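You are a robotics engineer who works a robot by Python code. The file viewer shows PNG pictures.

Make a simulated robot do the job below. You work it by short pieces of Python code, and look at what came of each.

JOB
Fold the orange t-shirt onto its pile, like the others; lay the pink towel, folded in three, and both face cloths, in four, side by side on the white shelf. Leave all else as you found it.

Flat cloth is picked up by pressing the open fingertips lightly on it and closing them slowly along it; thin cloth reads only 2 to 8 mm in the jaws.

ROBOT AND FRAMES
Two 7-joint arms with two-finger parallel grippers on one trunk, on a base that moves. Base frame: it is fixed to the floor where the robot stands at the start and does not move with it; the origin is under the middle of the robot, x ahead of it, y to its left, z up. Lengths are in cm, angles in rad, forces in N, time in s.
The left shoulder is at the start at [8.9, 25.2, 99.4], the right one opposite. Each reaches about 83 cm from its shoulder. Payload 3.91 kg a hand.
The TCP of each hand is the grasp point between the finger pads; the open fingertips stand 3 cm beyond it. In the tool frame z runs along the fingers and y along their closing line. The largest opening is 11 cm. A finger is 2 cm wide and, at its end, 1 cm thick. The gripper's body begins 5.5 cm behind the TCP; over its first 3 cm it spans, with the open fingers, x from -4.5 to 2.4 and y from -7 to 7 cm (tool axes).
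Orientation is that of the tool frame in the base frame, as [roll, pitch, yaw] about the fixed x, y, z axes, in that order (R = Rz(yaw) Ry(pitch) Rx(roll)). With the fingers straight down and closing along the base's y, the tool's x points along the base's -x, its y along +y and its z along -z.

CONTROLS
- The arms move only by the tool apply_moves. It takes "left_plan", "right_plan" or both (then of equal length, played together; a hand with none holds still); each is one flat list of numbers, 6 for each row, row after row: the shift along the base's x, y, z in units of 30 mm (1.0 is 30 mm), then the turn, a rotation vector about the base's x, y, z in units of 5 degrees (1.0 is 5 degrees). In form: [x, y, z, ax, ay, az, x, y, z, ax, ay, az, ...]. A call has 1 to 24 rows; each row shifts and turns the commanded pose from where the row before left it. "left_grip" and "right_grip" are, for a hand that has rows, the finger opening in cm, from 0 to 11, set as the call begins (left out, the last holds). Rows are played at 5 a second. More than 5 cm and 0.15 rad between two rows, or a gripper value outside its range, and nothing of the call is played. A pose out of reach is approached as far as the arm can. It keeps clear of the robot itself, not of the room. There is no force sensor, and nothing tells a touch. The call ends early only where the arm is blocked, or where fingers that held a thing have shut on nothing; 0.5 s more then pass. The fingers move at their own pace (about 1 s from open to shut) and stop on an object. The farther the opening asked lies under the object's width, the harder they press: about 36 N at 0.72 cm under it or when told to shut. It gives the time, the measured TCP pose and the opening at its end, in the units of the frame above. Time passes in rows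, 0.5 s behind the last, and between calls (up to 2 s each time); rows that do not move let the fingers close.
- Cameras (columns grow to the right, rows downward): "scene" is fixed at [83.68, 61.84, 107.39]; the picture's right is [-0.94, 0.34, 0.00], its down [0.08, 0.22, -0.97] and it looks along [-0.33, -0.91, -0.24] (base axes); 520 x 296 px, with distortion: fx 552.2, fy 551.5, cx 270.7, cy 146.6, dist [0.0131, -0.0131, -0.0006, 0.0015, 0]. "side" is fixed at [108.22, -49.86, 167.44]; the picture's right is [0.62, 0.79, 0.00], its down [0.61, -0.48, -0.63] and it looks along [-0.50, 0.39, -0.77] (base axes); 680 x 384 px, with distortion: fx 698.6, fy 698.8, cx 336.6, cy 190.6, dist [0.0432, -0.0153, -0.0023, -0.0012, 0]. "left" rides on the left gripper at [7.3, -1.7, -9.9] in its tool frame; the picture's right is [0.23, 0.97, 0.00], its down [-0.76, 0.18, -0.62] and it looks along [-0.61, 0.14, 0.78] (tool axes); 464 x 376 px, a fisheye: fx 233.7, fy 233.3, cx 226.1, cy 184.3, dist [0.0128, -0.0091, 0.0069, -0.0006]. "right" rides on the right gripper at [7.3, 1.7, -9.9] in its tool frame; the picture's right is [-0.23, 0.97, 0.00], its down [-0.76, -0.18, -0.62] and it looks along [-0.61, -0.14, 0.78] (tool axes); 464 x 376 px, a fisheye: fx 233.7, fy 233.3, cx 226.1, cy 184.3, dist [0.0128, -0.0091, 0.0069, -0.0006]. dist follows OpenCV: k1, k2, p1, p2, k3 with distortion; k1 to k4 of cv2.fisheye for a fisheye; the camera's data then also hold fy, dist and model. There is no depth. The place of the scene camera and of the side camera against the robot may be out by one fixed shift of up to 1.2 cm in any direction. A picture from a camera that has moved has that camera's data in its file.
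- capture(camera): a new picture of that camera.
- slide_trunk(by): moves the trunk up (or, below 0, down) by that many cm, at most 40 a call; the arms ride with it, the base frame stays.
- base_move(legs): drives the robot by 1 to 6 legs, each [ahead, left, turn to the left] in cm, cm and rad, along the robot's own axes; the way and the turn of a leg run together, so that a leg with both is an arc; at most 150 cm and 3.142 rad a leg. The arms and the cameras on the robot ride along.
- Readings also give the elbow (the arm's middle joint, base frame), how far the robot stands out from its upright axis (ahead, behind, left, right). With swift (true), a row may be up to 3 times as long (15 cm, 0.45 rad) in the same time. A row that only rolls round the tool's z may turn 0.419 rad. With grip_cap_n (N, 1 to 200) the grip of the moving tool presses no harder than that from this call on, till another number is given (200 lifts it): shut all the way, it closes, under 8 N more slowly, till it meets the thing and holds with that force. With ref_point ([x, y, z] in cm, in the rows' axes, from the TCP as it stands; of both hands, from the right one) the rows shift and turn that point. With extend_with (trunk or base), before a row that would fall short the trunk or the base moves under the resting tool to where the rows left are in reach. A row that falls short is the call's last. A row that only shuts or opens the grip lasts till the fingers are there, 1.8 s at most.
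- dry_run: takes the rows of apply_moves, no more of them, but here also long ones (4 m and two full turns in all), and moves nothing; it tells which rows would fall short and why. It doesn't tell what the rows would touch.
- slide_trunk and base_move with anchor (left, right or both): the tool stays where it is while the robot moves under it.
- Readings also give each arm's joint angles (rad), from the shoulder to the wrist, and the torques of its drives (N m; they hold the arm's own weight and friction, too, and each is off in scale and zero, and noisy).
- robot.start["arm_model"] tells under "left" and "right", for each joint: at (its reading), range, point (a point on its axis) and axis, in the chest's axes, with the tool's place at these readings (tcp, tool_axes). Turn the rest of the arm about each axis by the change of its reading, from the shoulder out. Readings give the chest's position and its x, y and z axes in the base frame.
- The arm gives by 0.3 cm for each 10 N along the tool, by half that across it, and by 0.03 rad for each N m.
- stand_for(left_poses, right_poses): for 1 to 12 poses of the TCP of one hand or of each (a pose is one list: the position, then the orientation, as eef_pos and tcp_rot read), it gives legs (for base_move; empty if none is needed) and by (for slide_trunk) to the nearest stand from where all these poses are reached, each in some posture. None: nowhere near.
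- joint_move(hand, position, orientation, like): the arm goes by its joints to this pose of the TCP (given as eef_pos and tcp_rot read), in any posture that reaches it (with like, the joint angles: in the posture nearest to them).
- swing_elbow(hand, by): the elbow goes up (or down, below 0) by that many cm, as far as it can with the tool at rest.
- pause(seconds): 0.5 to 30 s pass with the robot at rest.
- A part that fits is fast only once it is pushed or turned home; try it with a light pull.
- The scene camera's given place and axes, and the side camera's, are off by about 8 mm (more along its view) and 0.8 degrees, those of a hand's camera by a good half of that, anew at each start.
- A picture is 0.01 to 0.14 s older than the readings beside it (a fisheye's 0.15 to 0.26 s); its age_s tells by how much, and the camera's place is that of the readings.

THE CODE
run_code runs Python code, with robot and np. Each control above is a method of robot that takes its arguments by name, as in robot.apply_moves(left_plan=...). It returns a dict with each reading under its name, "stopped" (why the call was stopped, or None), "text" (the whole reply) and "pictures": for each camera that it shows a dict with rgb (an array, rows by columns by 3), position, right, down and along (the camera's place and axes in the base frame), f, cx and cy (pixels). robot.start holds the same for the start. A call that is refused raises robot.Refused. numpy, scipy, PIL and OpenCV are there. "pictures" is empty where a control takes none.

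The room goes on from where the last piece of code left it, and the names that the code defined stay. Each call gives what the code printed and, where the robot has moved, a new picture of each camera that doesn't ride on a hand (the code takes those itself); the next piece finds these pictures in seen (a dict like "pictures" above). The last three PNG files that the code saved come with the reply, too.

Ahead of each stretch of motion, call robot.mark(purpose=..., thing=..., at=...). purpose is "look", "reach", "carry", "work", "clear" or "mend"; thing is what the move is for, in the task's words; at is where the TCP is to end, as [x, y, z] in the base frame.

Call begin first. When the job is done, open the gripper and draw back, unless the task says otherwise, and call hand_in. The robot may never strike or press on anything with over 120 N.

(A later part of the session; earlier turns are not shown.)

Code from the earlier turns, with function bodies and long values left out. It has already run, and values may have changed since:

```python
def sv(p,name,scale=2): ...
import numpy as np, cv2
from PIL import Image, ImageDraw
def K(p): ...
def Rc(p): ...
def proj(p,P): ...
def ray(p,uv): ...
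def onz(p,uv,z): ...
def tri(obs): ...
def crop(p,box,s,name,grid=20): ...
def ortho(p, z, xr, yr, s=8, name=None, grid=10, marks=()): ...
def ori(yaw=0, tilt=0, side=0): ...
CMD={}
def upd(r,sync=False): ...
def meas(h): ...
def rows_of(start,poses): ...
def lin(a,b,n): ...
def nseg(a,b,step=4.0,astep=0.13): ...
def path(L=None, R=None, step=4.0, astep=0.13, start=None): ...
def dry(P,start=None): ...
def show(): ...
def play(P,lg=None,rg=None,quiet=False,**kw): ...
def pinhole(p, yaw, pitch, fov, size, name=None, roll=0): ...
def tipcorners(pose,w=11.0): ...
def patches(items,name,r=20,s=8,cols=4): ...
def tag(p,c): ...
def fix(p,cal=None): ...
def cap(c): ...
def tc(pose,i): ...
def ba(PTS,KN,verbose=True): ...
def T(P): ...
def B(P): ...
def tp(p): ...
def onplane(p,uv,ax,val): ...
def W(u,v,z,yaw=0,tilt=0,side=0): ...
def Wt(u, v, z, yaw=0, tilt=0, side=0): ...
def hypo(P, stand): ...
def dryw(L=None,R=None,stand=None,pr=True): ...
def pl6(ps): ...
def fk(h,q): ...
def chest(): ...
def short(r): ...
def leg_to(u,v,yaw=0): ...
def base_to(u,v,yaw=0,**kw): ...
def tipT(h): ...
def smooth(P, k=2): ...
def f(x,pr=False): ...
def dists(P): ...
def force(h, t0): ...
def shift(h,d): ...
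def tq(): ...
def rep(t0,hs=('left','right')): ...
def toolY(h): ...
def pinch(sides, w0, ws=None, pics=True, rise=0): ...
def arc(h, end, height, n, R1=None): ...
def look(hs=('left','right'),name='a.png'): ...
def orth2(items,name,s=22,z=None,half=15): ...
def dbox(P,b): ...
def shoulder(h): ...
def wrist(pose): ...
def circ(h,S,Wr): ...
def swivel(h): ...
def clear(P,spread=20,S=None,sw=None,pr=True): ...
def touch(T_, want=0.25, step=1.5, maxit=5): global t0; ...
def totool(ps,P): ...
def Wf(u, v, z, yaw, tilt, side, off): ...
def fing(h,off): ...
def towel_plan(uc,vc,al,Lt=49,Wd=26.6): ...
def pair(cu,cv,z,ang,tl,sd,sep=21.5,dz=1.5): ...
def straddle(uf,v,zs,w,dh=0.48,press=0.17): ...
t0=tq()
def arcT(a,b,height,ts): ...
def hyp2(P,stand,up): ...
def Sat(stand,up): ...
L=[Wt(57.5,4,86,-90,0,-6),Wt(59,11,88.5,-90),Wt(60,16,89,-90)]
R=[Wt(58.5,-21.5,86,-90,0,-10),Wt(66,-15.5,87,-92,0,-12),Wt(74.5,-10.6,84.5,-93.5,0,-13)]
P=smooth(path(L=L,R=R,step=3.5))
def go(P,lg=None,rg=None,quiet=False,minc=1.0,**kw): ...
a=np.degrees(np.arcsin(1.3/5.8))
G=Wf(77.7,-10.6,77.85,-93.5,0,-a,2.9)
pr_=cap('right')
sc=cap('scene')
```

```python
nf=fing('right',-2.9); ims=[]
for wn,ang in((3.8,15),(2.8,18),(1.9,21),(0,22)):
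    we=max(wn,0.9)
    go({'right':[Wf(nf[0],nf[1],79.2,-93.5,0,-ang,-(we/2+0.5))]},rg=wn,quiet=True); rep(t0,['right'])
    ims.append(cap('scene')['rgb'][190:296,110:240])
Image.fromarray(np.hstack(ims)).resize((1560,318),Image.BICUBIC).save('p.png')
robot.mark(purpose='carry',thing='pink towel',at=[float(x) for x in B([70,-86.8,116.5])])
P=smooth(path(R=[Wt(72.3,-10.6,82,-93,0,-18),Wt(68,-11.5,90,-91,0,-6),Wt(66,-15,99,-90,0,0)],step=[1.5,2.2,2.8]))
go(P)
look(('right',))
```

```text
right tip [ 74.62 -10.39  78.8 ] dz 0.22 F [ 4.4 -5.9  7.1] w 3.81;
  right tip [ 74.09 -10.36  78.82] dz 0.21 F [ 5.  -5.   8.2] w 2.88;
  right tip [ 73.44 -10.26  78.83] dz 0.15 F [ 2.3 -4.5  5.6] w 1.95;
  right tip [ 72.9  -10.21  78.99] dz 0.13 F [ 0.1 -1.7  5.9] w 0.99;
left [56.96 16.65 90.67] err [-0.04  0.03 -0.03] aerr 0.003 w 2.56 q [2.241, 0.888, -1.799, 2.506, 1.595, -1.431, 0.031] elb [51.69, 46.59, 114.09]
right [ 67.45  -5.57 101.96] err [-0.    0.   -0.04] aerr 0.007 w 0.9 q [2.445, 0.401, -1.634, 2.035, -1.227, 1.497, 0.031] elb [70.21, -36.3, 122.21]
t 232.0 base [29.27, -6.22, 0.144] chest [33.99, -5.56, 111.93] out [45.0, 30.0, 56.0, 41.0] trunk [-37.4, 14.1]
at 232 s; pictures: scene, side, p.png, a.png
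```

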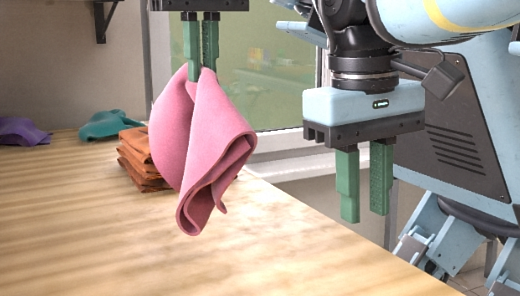

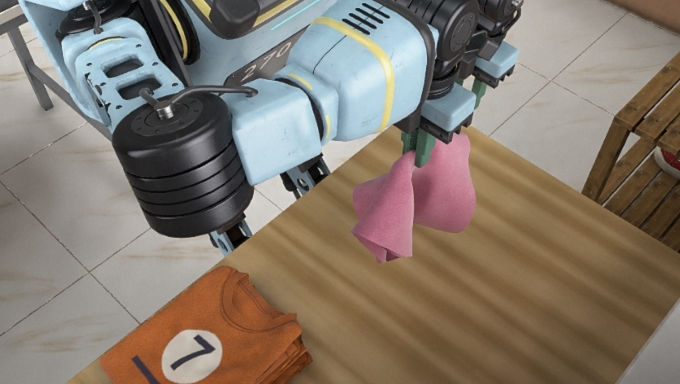

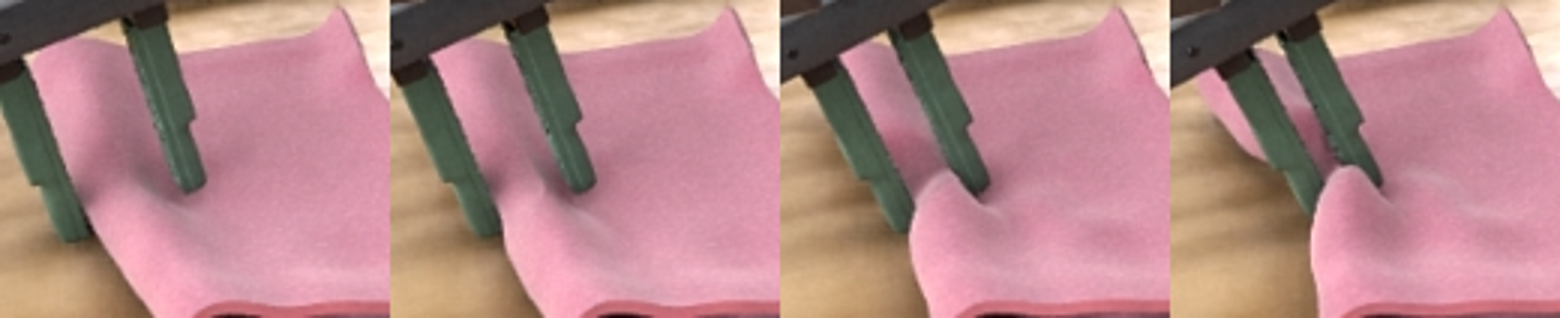

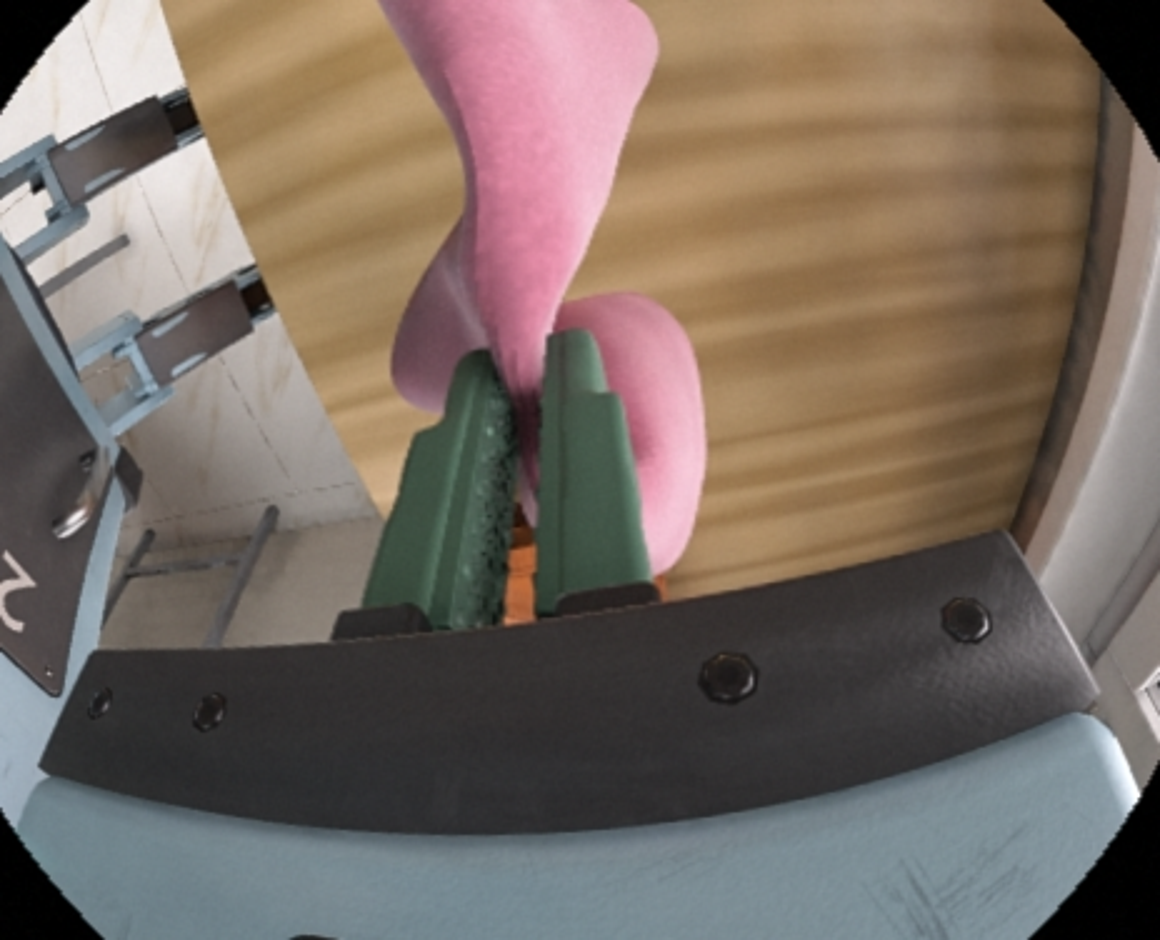

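```python
sc=cap('scene'); crop(sc,(120,40,290,250),5,'c.png',20)
ps=cap('side'); crop(ps,(330,110,500,280),6,'d.png',20)
pl=cap('left'); look(('left',))
S_=tp(sc);D_=tp(ps)
```

```text
at 235 s; pictures: c.png, d.png, a.png
```

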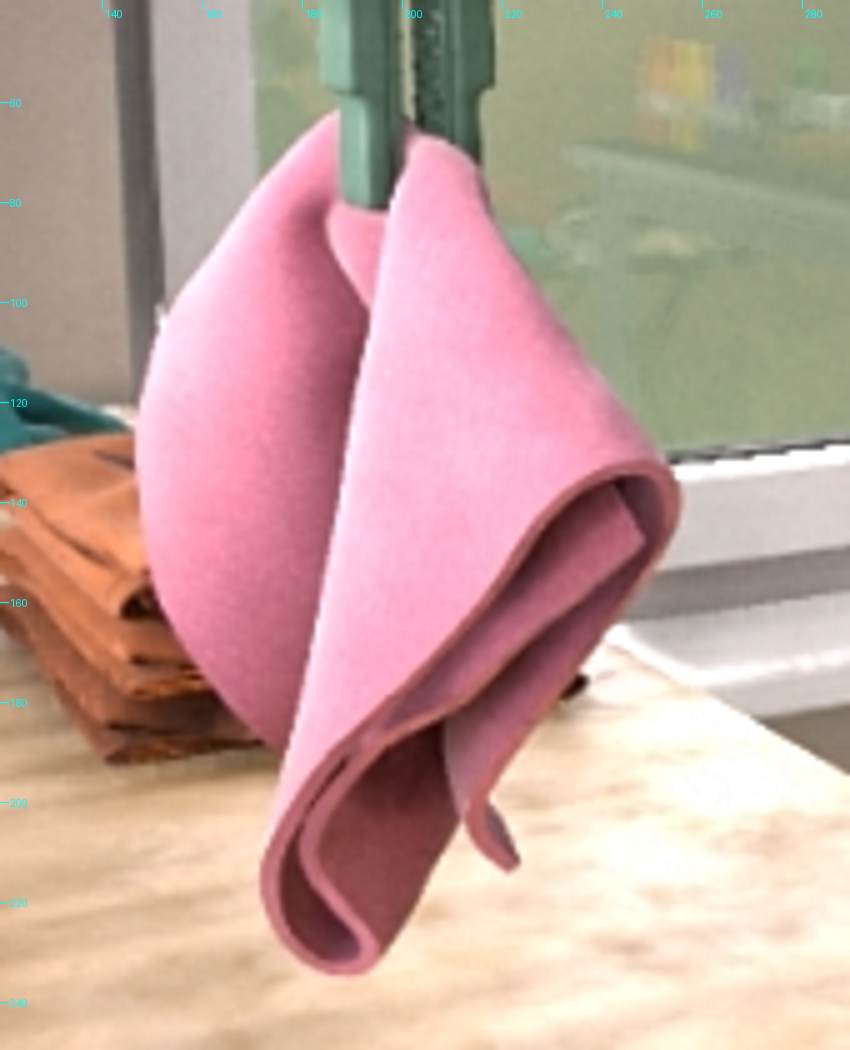

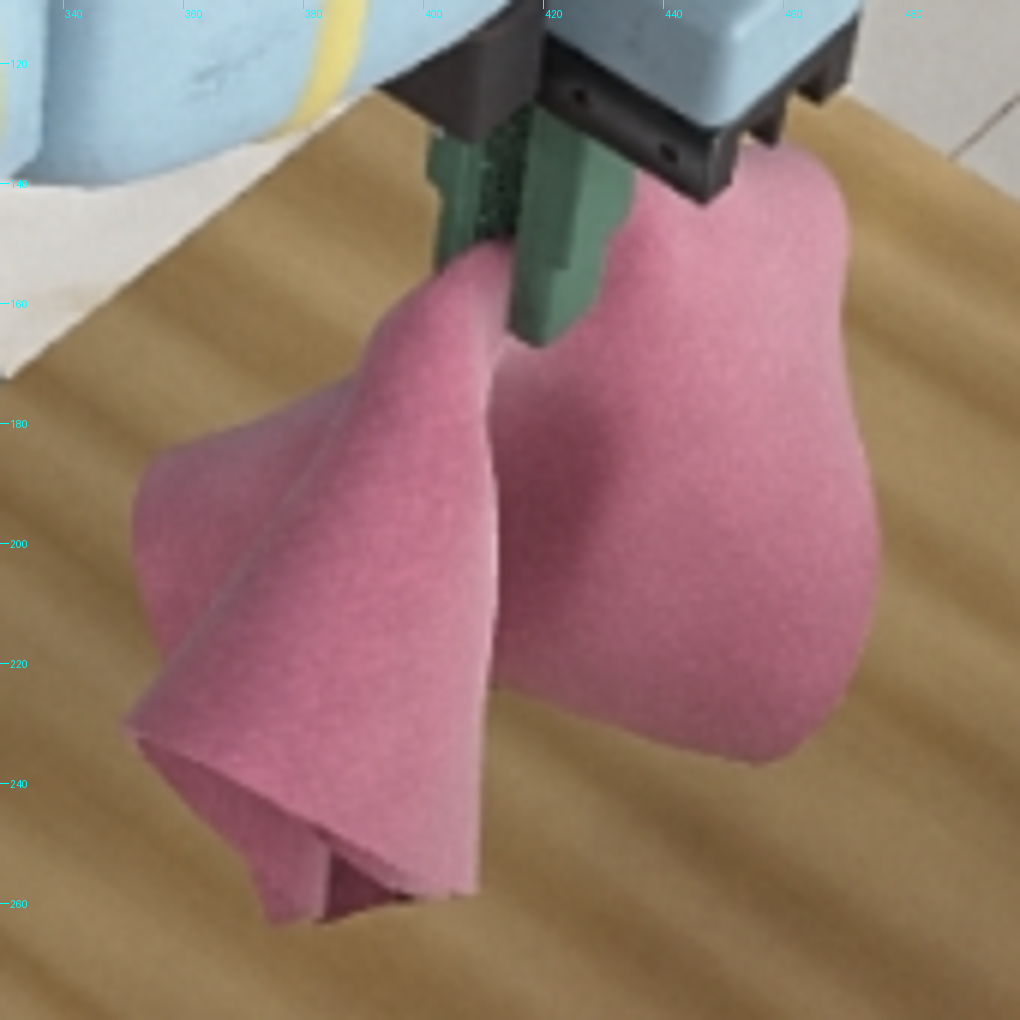

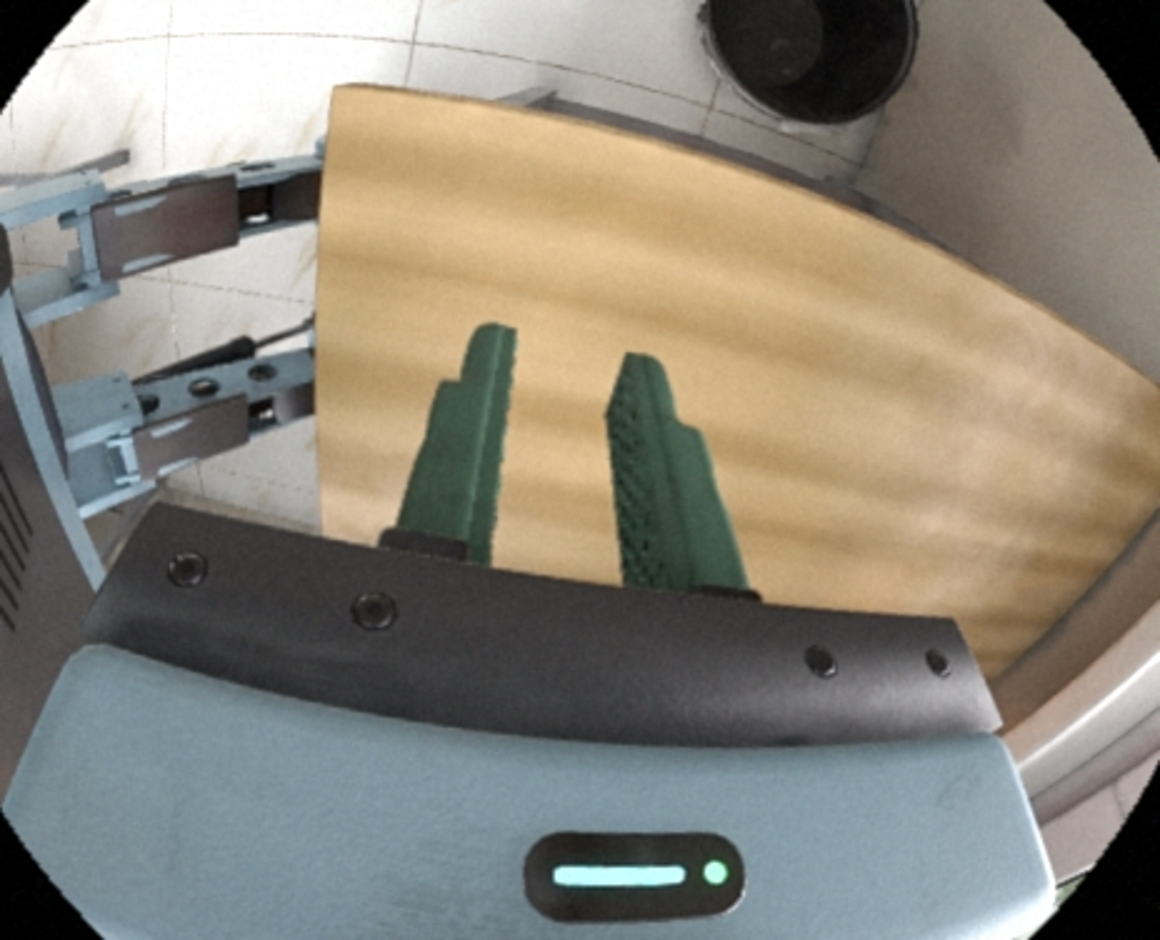

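```python
r=robot.slide_trunk(by=14); upd(r,True); print(r['stopped']); show()
base_to(28.2,-25.5,0)
print(tipT('right'),shoulder('right'),swivel('right'))
Rr=[Wt(63,-50,116,-90),Wt(53,-68,120,-90),Wt(48,-80,121,-90),Wt(48,-86.8,121,-90),Wt(58,-86.8,118,-90),Wt(70,-86.8,114,-90,0,-13)]
P=smooth(path(R=Rr,step=4.5)); print(len(P['right'])); dry(P); clear(P)
look(('right',))
```

```text
None
left [ 56.99  16.61 104.58] err [0. 0. 0.] aerr 0.000 w 2.56 q [1.489, 0.857, -1.426, 2.281, 1.504, -1.662, -0.159] elb [45.8, 45.0, 121.51]
right [ 67.53  -5.49 115.83] err [0. 0. 0.] aerr 0.000 w 0.9 q [1.831, 0.375, -1.463, 1.819, -1.405, 1.691, -0.117] elb [65.51, -36.09, 130.61]
t 237.9 base [29.28, -6.21, 0.144] chest [27.33, -6.5, 126.19] out [44.0, 28.0, 55.0, 40.0] trunk [-51.4, 0.1]
[0.060837355980177546, -15.236291971847695, -0.0029773964388581653] None
left [ 59.22   1.79 104.64] err [0. 0. 0.] aerr 0.000 w 2.56 q [1.492, 0.859, -1.426, 2.281, 1.503, -1.662, -0.159] elb [47.99, 30.1, 121.62]
right [ 69.63 -20.38 115.96] err [0. 0. 0.] aerr 0.000 w 0.9 q [1.833, 0.375, -1.463, 1.819, -1.403, 1.691, -0.115] elb [67.59, -50.99, 130.7]
t 240.1 base [30.87, -21.46, 0.145] chest [29.44, -21.27, 126.19] out [44.0, 28.0, 55.0, 40.0] trunk [-51.4, 0.1]
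stand [ 27.55 -25.59   0.  ] 0.22788802939693653
[ 66.06946595 -29.96460202 112.9600038 ] [ 28.09326638 -50.39955444 125.9688    ] -0.3178019134807552
21
every row is in reach
right swivel -0 {}
at 240 s; pictures: scene, side, a.png
```

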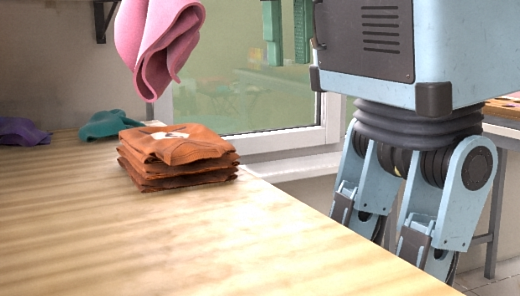

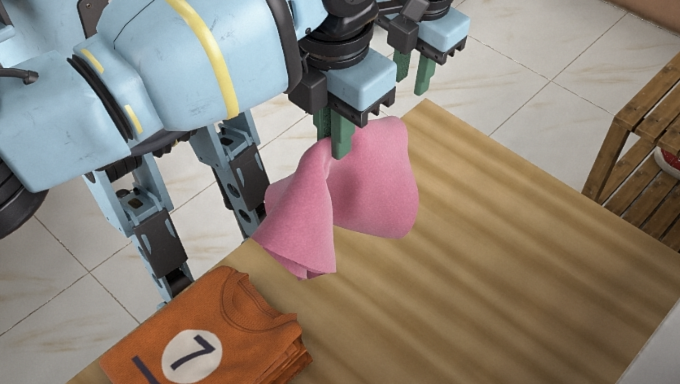

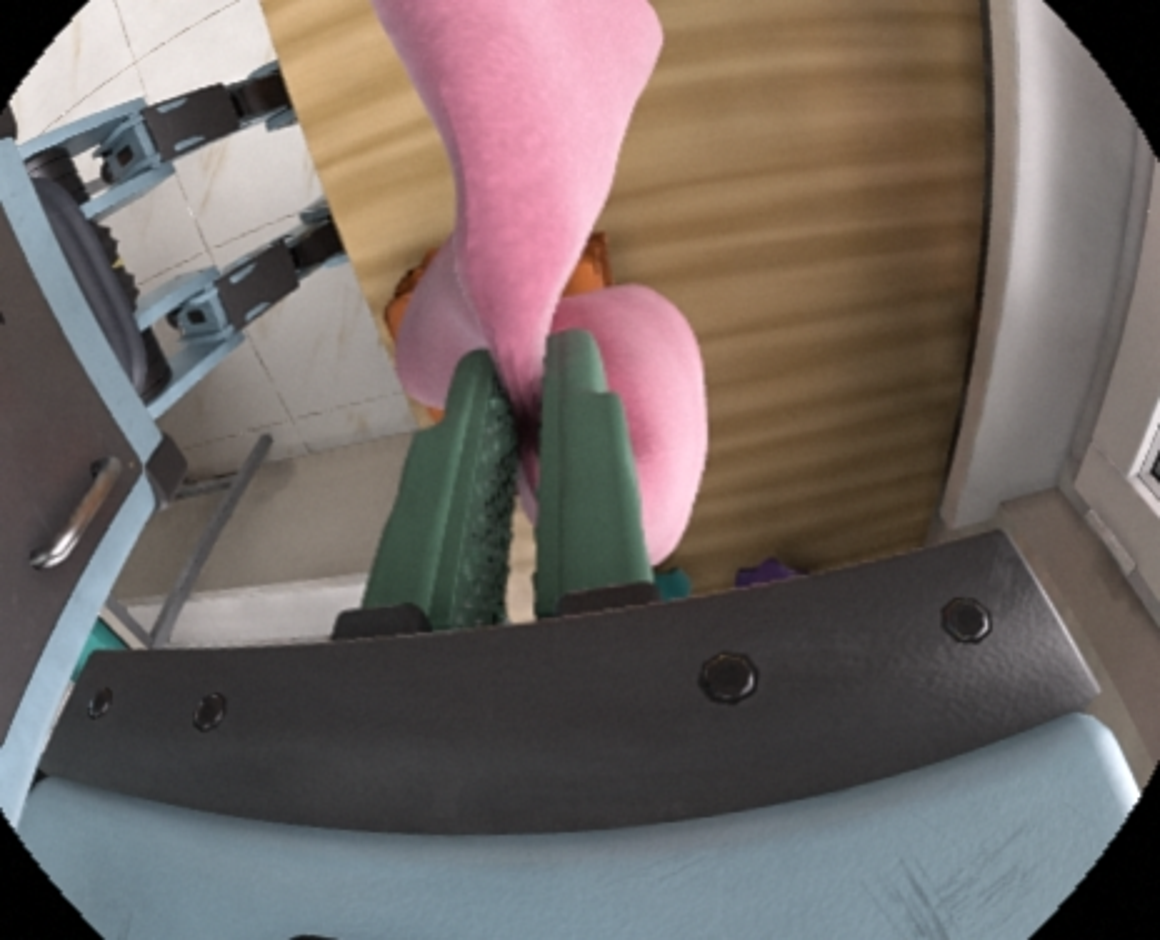

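```python
Rr=[Wt(60,-48,115,-90),Wt(51,-62,117.5,-90),Wt(48,-73,119.5,-90),Wt(47.5,-80,120.5,-90)]
P=smooth(path(R=Rr,step=4.0)); print(len(P['right']))
go(P)
pr_=cap('right'); look(('right',)); print(swivel('right'))
ortho(tp(pr_),112,(40,110),(-110,-60),12,'b.png',5)
```

```text
15
left [ 59.2    1.7  104.67] err [-0.02 -0.09  0.03] aerr 0.002 w 2.56 q [1.491, 0.859, -1.426, 2.281, 1.503, -1.66, -0.159] elb [47.99, 30.1, 121.62]
right [ 58.24 -72.65 123.43] err [-0.03 -0.12 -0.07] aerr 0.004 w 0.9 q [1.508, 1.911, -0.902, 2.028, -1.281, 1.979, -1.372] elb [31.01, -79.1, 129.4]
t 245.8 base [30.87, -21.51, 0.145] chest [29.42, -21.42, 126.22] out [37.0, 28.0, 55.0, 64.0] trunk [-51.4, 0.1]
-14.221968972064174
at 246 s; pictures: scene, side, a.png, b.png
```

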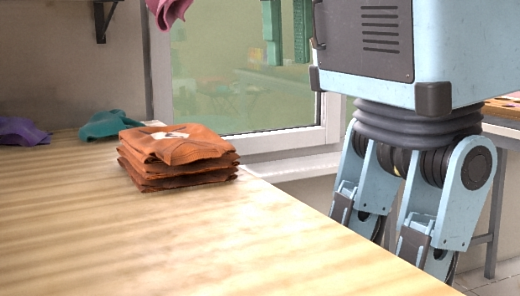

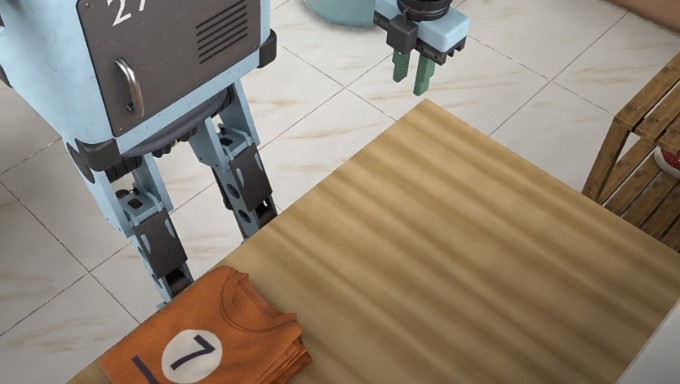

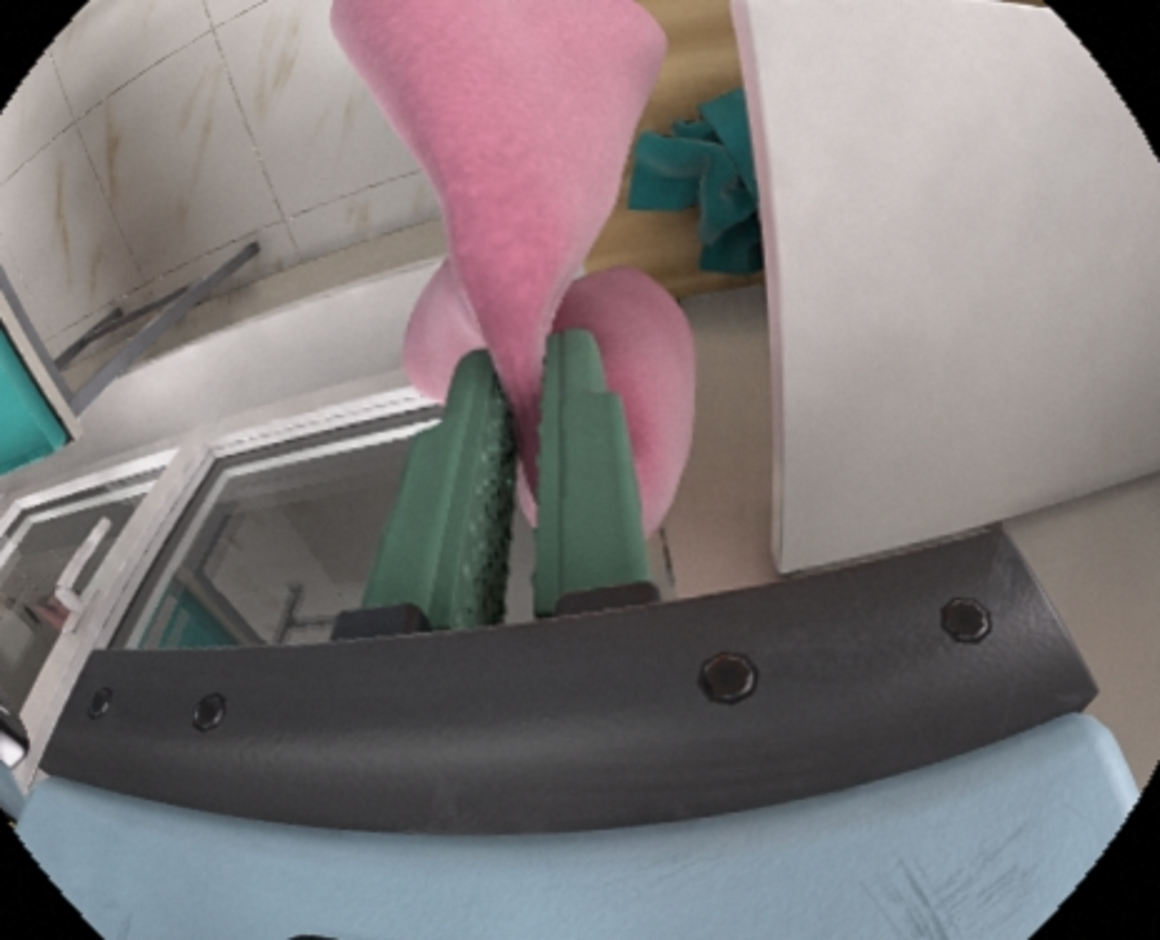

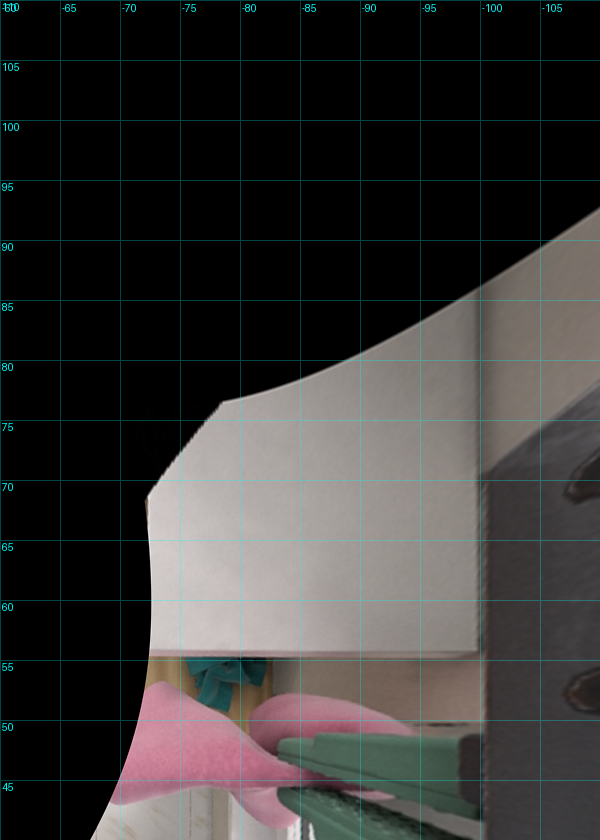

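```python
pS0=pr_
Rr=[Wt(48,-85,121,-90),Wt(52,-86.3,121,-90),Wt(58,-86.3,120.5,-90),Wt(63,-86.3,118.8,-90,0,-4)]
P=smooth(path(R=Rr,step=2.0),1); print(len(P['right']))
go(P)
pr_=cap('right'); pS1=pr_; look(('right',)); print(swivel('right'))
ortho(tp(pr_),112,(45,100),(-108,-65),14,'b.png',5)
```

```text
13
left [ 59.22   1.68 104.7 ] err [ 0.   -0.11  0.06] aerr 0.003 w 2.56 q [1.491, 0.857, -1.426, 2.281, 1.503, -1.66, -0.159] elb [47.99, 30.1, 121.62]
right [ 74.73 -76.68 121.82] err [ 0.02 -0.12  0.03] aerr 0.004 w 0.9 q [-0.106, 2.021, 0.147, 1.379, -1.127, 1.625, -1.682] elb [45.2, -74.7, 139.82]
t 251.1 base [30.88, -21.51, 0.145] chest [29.42, -21.44, 126.23] out [42.0, 28.0, 55.0, 66.0] trunk [-51.4, 0.1]
20.37490438159911
at 251 s; pictures: scene, side, a.png, b.png
```

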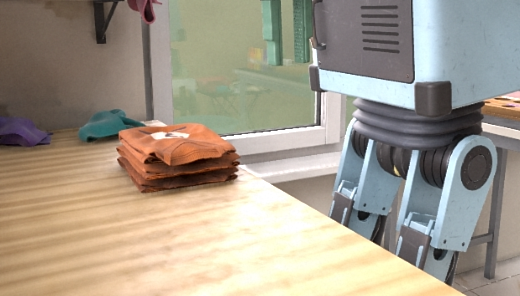

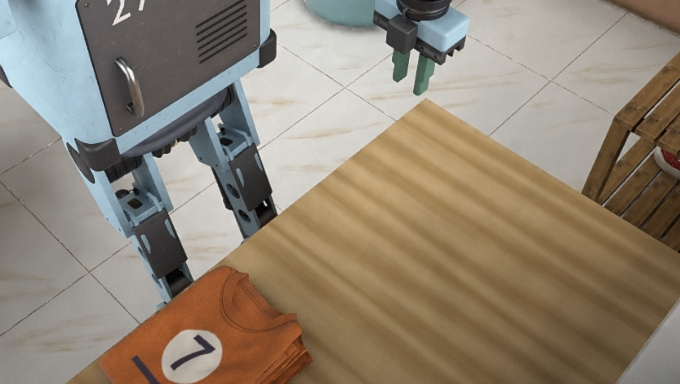

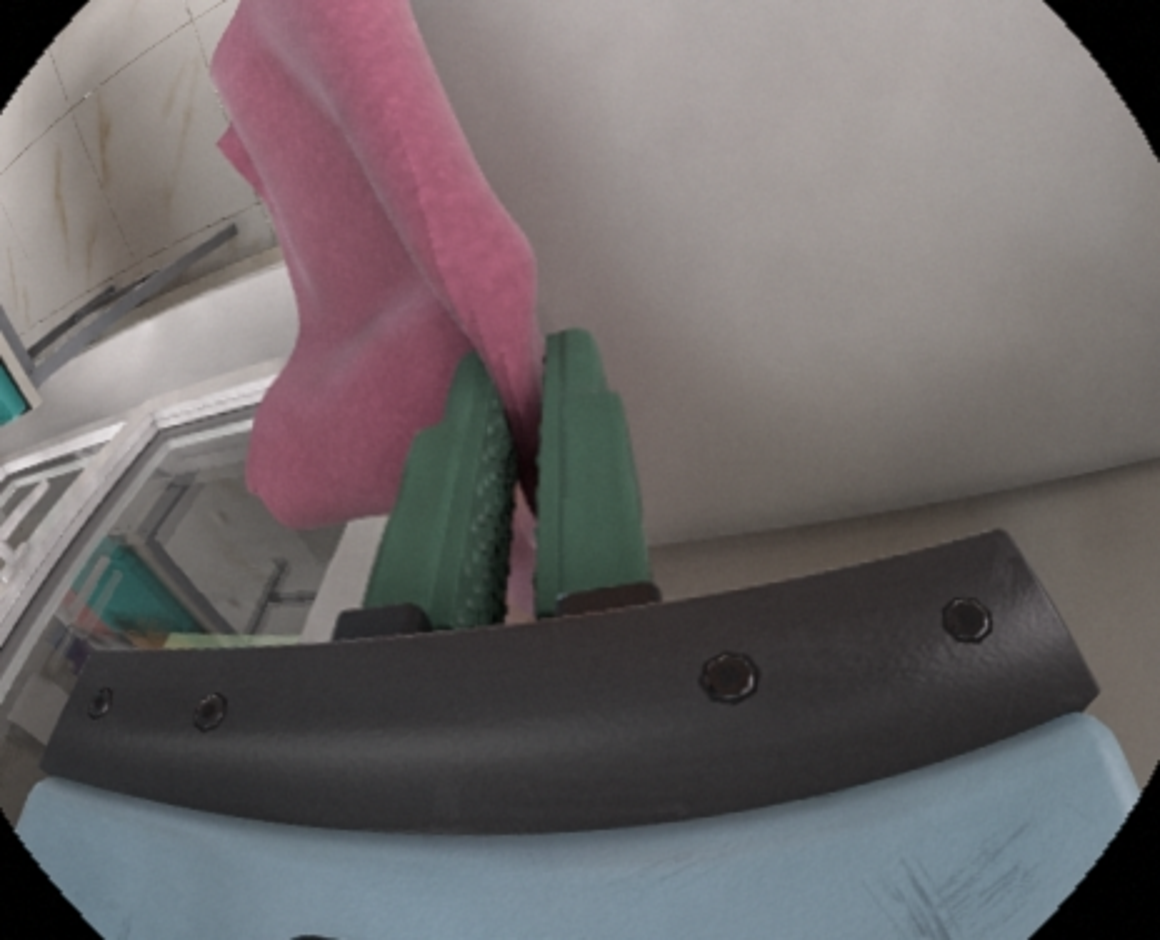

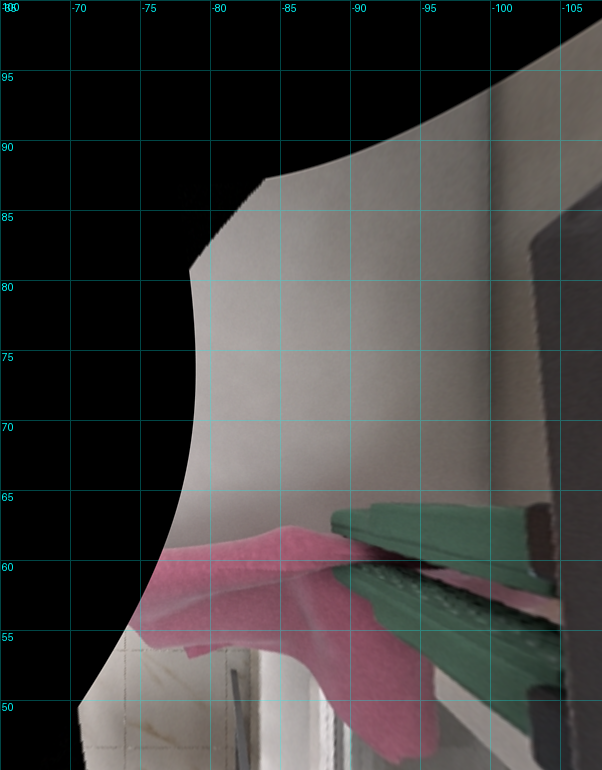

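```python
Rr=[Wt(68,-86.2,116.3,-90,0,-12),Wt(72.5,-86.1,114.3,-90,0,-20)]
P=path(R=Rr,step=1.6); print(len(P['right']))
go(P)
pr_=cap('right'); pS2=pr_; look(('right',)); print(swivel('right'))
ortho(tp(pr_),113,(48,90),(-105,-68),20,'b.png',5)
```

```text
8
left [ 59.22   1.67 104.72] err [ 0.   -0.12  0.08] aerr 0.003 w 2.56 q [1.491, 0.859, -1.426, 2.281, 1.503, -1.66, -0.159] elb [47.99, 30.1, 121.62]
right [ 84.88 -75.03 117.11] err [-0.02 -0.12 -0.01] aerr 0.003 w 0.9 q [-1.03, 2.443, 0.408, 0.468, -0.803, 1.831, -2.042] elb [62.49, -63.0, 134.2]
t 254.0 base [30.88, -21.51, 0.145] chest [29.41, -21.45, 126.24] out [58.0, 28.0, 55.0, 66.0] trunk [-51.4, 0.1]
51.78503195188865
at 254 s; pictures: scene, side, a.png, b.png
```

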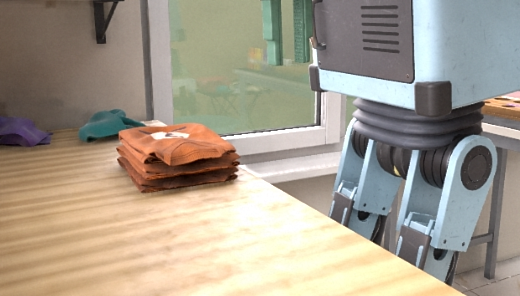

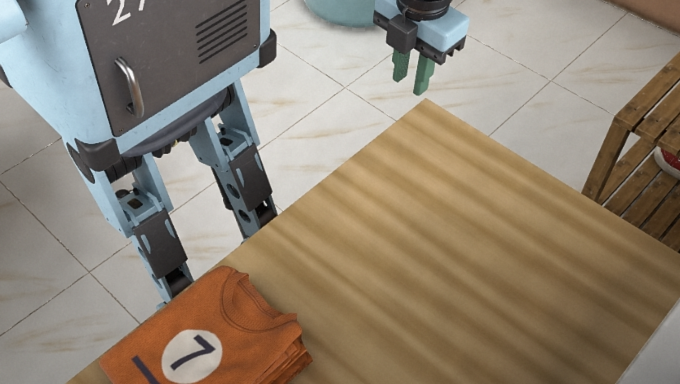

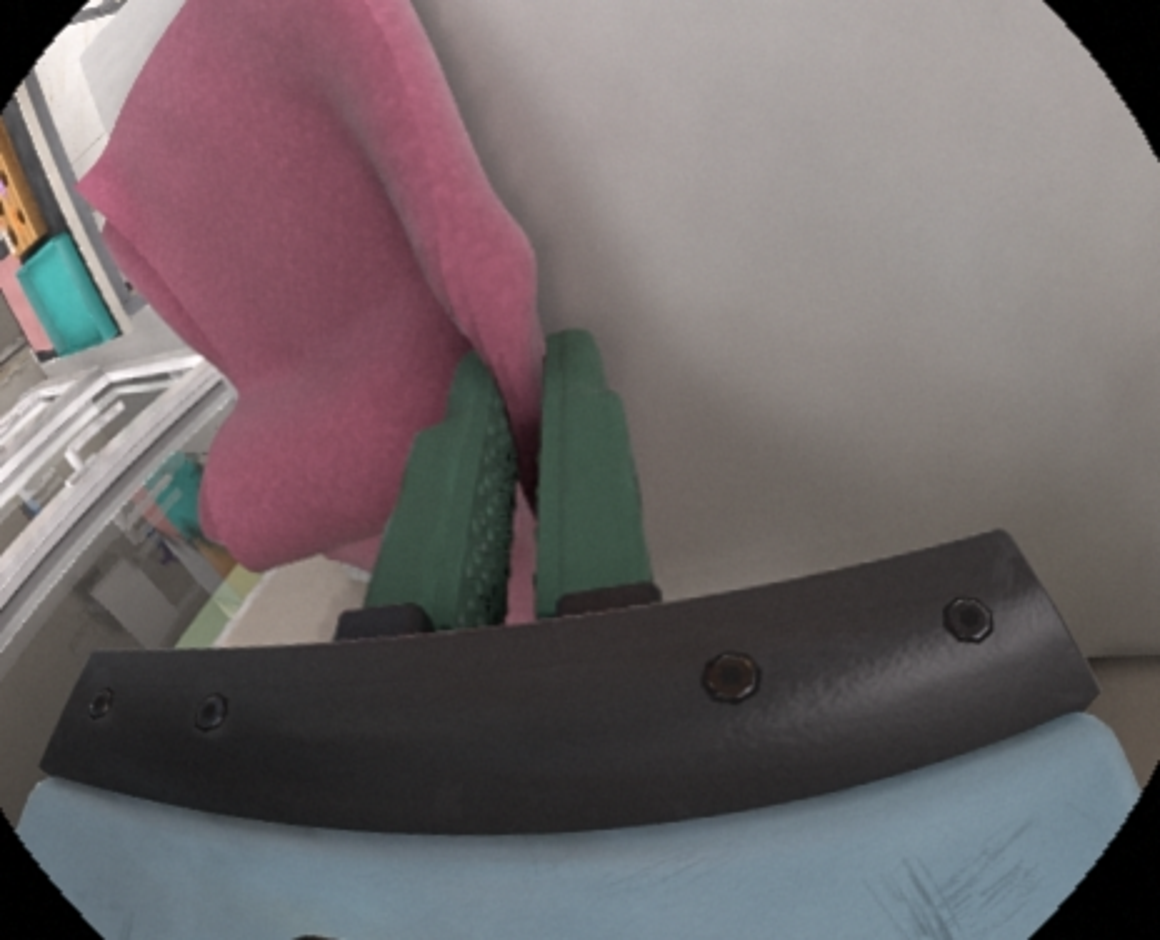

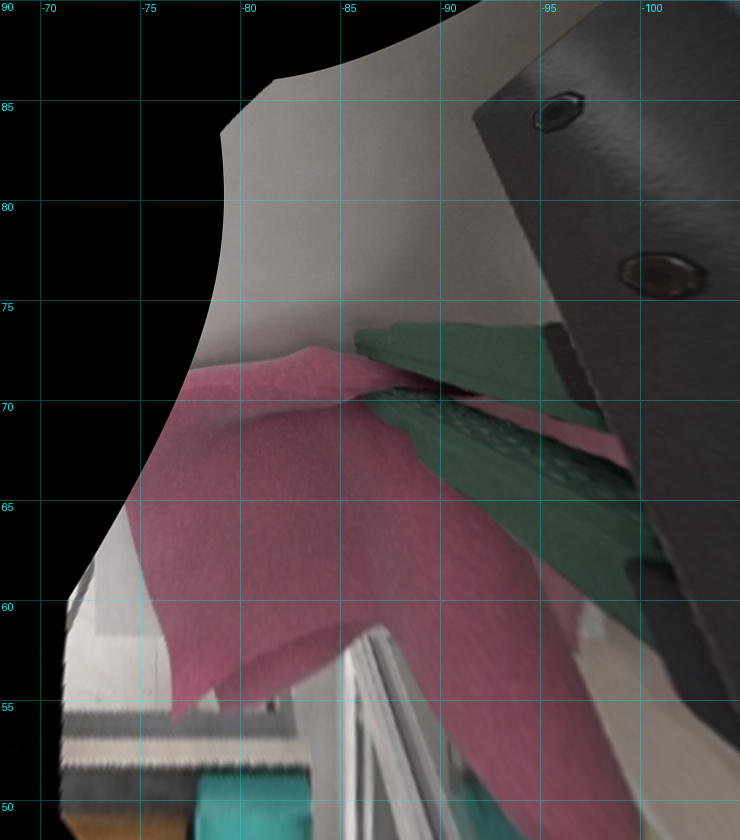

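```python
t0=tq()
P=path(R=[Wt(75,-86.1,113.9,-90,0,-9),Wt(77,-86.1,113.5,-90,0,-2)],step=1.3)
go(P,quiet=True); rep(t0,['right'])
pa=cap('right')
P=path(R=[Wt(73.5,-86.1,113.4,-90,0,-10)],step=0.9)
go(P); rep(t0,['right'])
pb=cap('right'); 
Image.fromarray(np.hstack([pa['rgb'],pb['rgb']])).resize((1484,601),Image.BICUBIC).save('a.png')
orth2([(pa,(68,-86),[]),(pb,(68,-86),[])],'b.png',s=18,z=113,half=19)
```

```text
right tip [ 77.   -86.21 113.52] dz 0.02 F [-5.6 -1.9  2.8] w 0.9;
left [ 59.18   1.68 104.69] err [-0.04 -0.11  0.05] aerr 0.003 w 2.56 q [1.489, 0.859, -1.426, 2.279, 1.503, -1.66, -0.159] elb [47.99, 30.1, 121.62]
right [ 85.36 -74.95 116.41] err [-0.03 -0.11  0.06] aerr 0.005 w 0.9 q [-0.836, 2.332, 0.384, 0.785, -0.834, 1.587, -1.904] elb [58.89, -66.3, 137.42]
t 256.8 base [30.87, -21.51, 0.145] chest [29.36, -21.45, 126.25] out [55.0, 28.0, 55.0, 66.0] trunk [-51.4, 0.1]
  right tip [ 73.47 -86.21 113.45] dz 0.06 F [-4.2 -4.1  4.6] w 0.9;
at 257 s; pictures: scene, side, a.png, b.png
```

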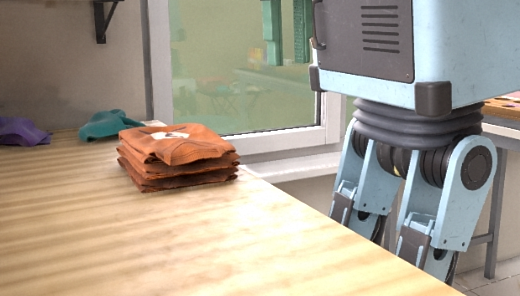

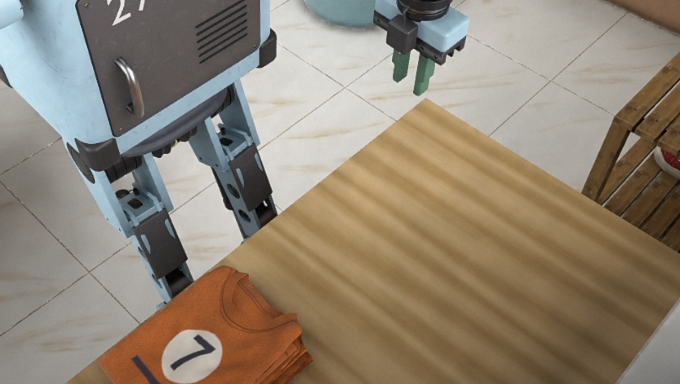

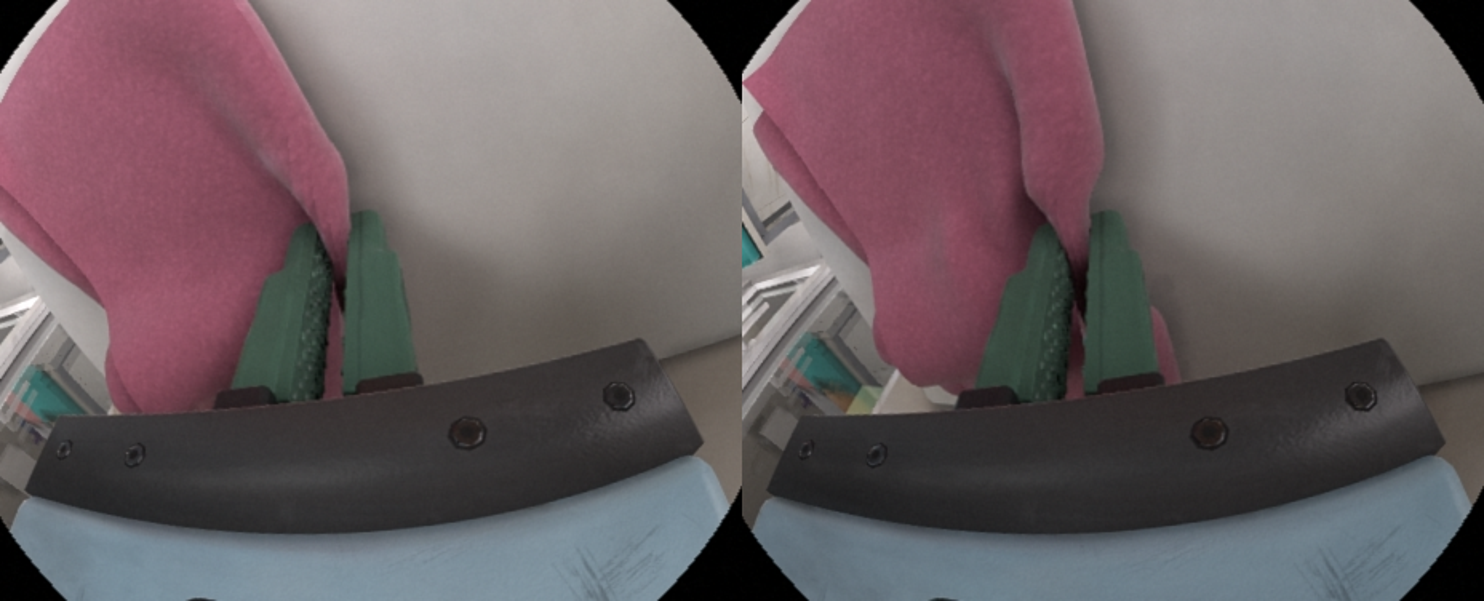

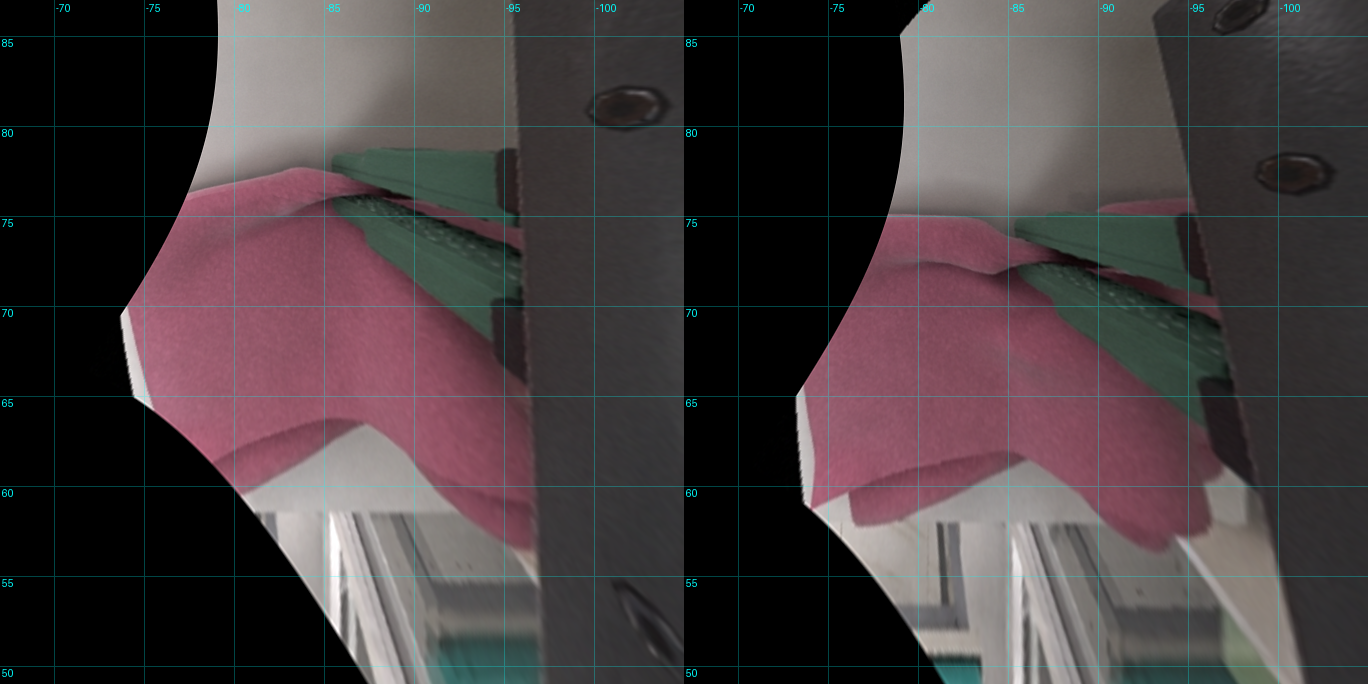

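```python
robot.mark(purpose='clear',thing='pink towel',at=[float(x) for x in B([66,-76,126])])
nf=fing('right',-0.95)
go({'right':[Wf(nf[0],nf[1],nf[2],-90,0,-8,-1.7),Wf(nf[0],nf[1],nf[2]+0.1,-90,0,-4,-2.5)]},rg=4.0,quiet=True)
P=smooth(path(R=[shift('right',[0,0,4]),Wt(71,-81,121,-90,0,0),Wt(66,-76,123,-90,8,0)],step=[1.6,3,3]),1)
go(P)
pr_=cap('right'); pS3=pr_; look(('right',)); print(swivel('right'))
ortho(tp(pr_),112.5,(48,90),(-105,-66),20,'b.png',5)
```

```text
left [ 59.17   1.7  104.67] err [-0.05 -0.09  0.03] aerr 0.002 w 2.56 q [1.492, 0.859, -1.424, 2.283, 1.504, -1.662, -0.157] elb [48.1, 30.11, 121.5]
right [ 75.93 -65.7  125.9 ] err [-0.04 -0.14 -0.07] aerr 0.006 w 4.0 q [-0.091, 2.222, 0.222, 1.648, -1.075, 1.513, -1.363] elb [45.7, -70.99, 145.48]
t 259.8 base [30.87, -21.51, 0.145] chest [29.43, -21.43, 126.21] out [44.0, 28.0, 55.0, 59.0] trunk [-51.4, 0.1]
28.731204220762145
at 260 s; pictures: scene, side, a.png, b.png
```

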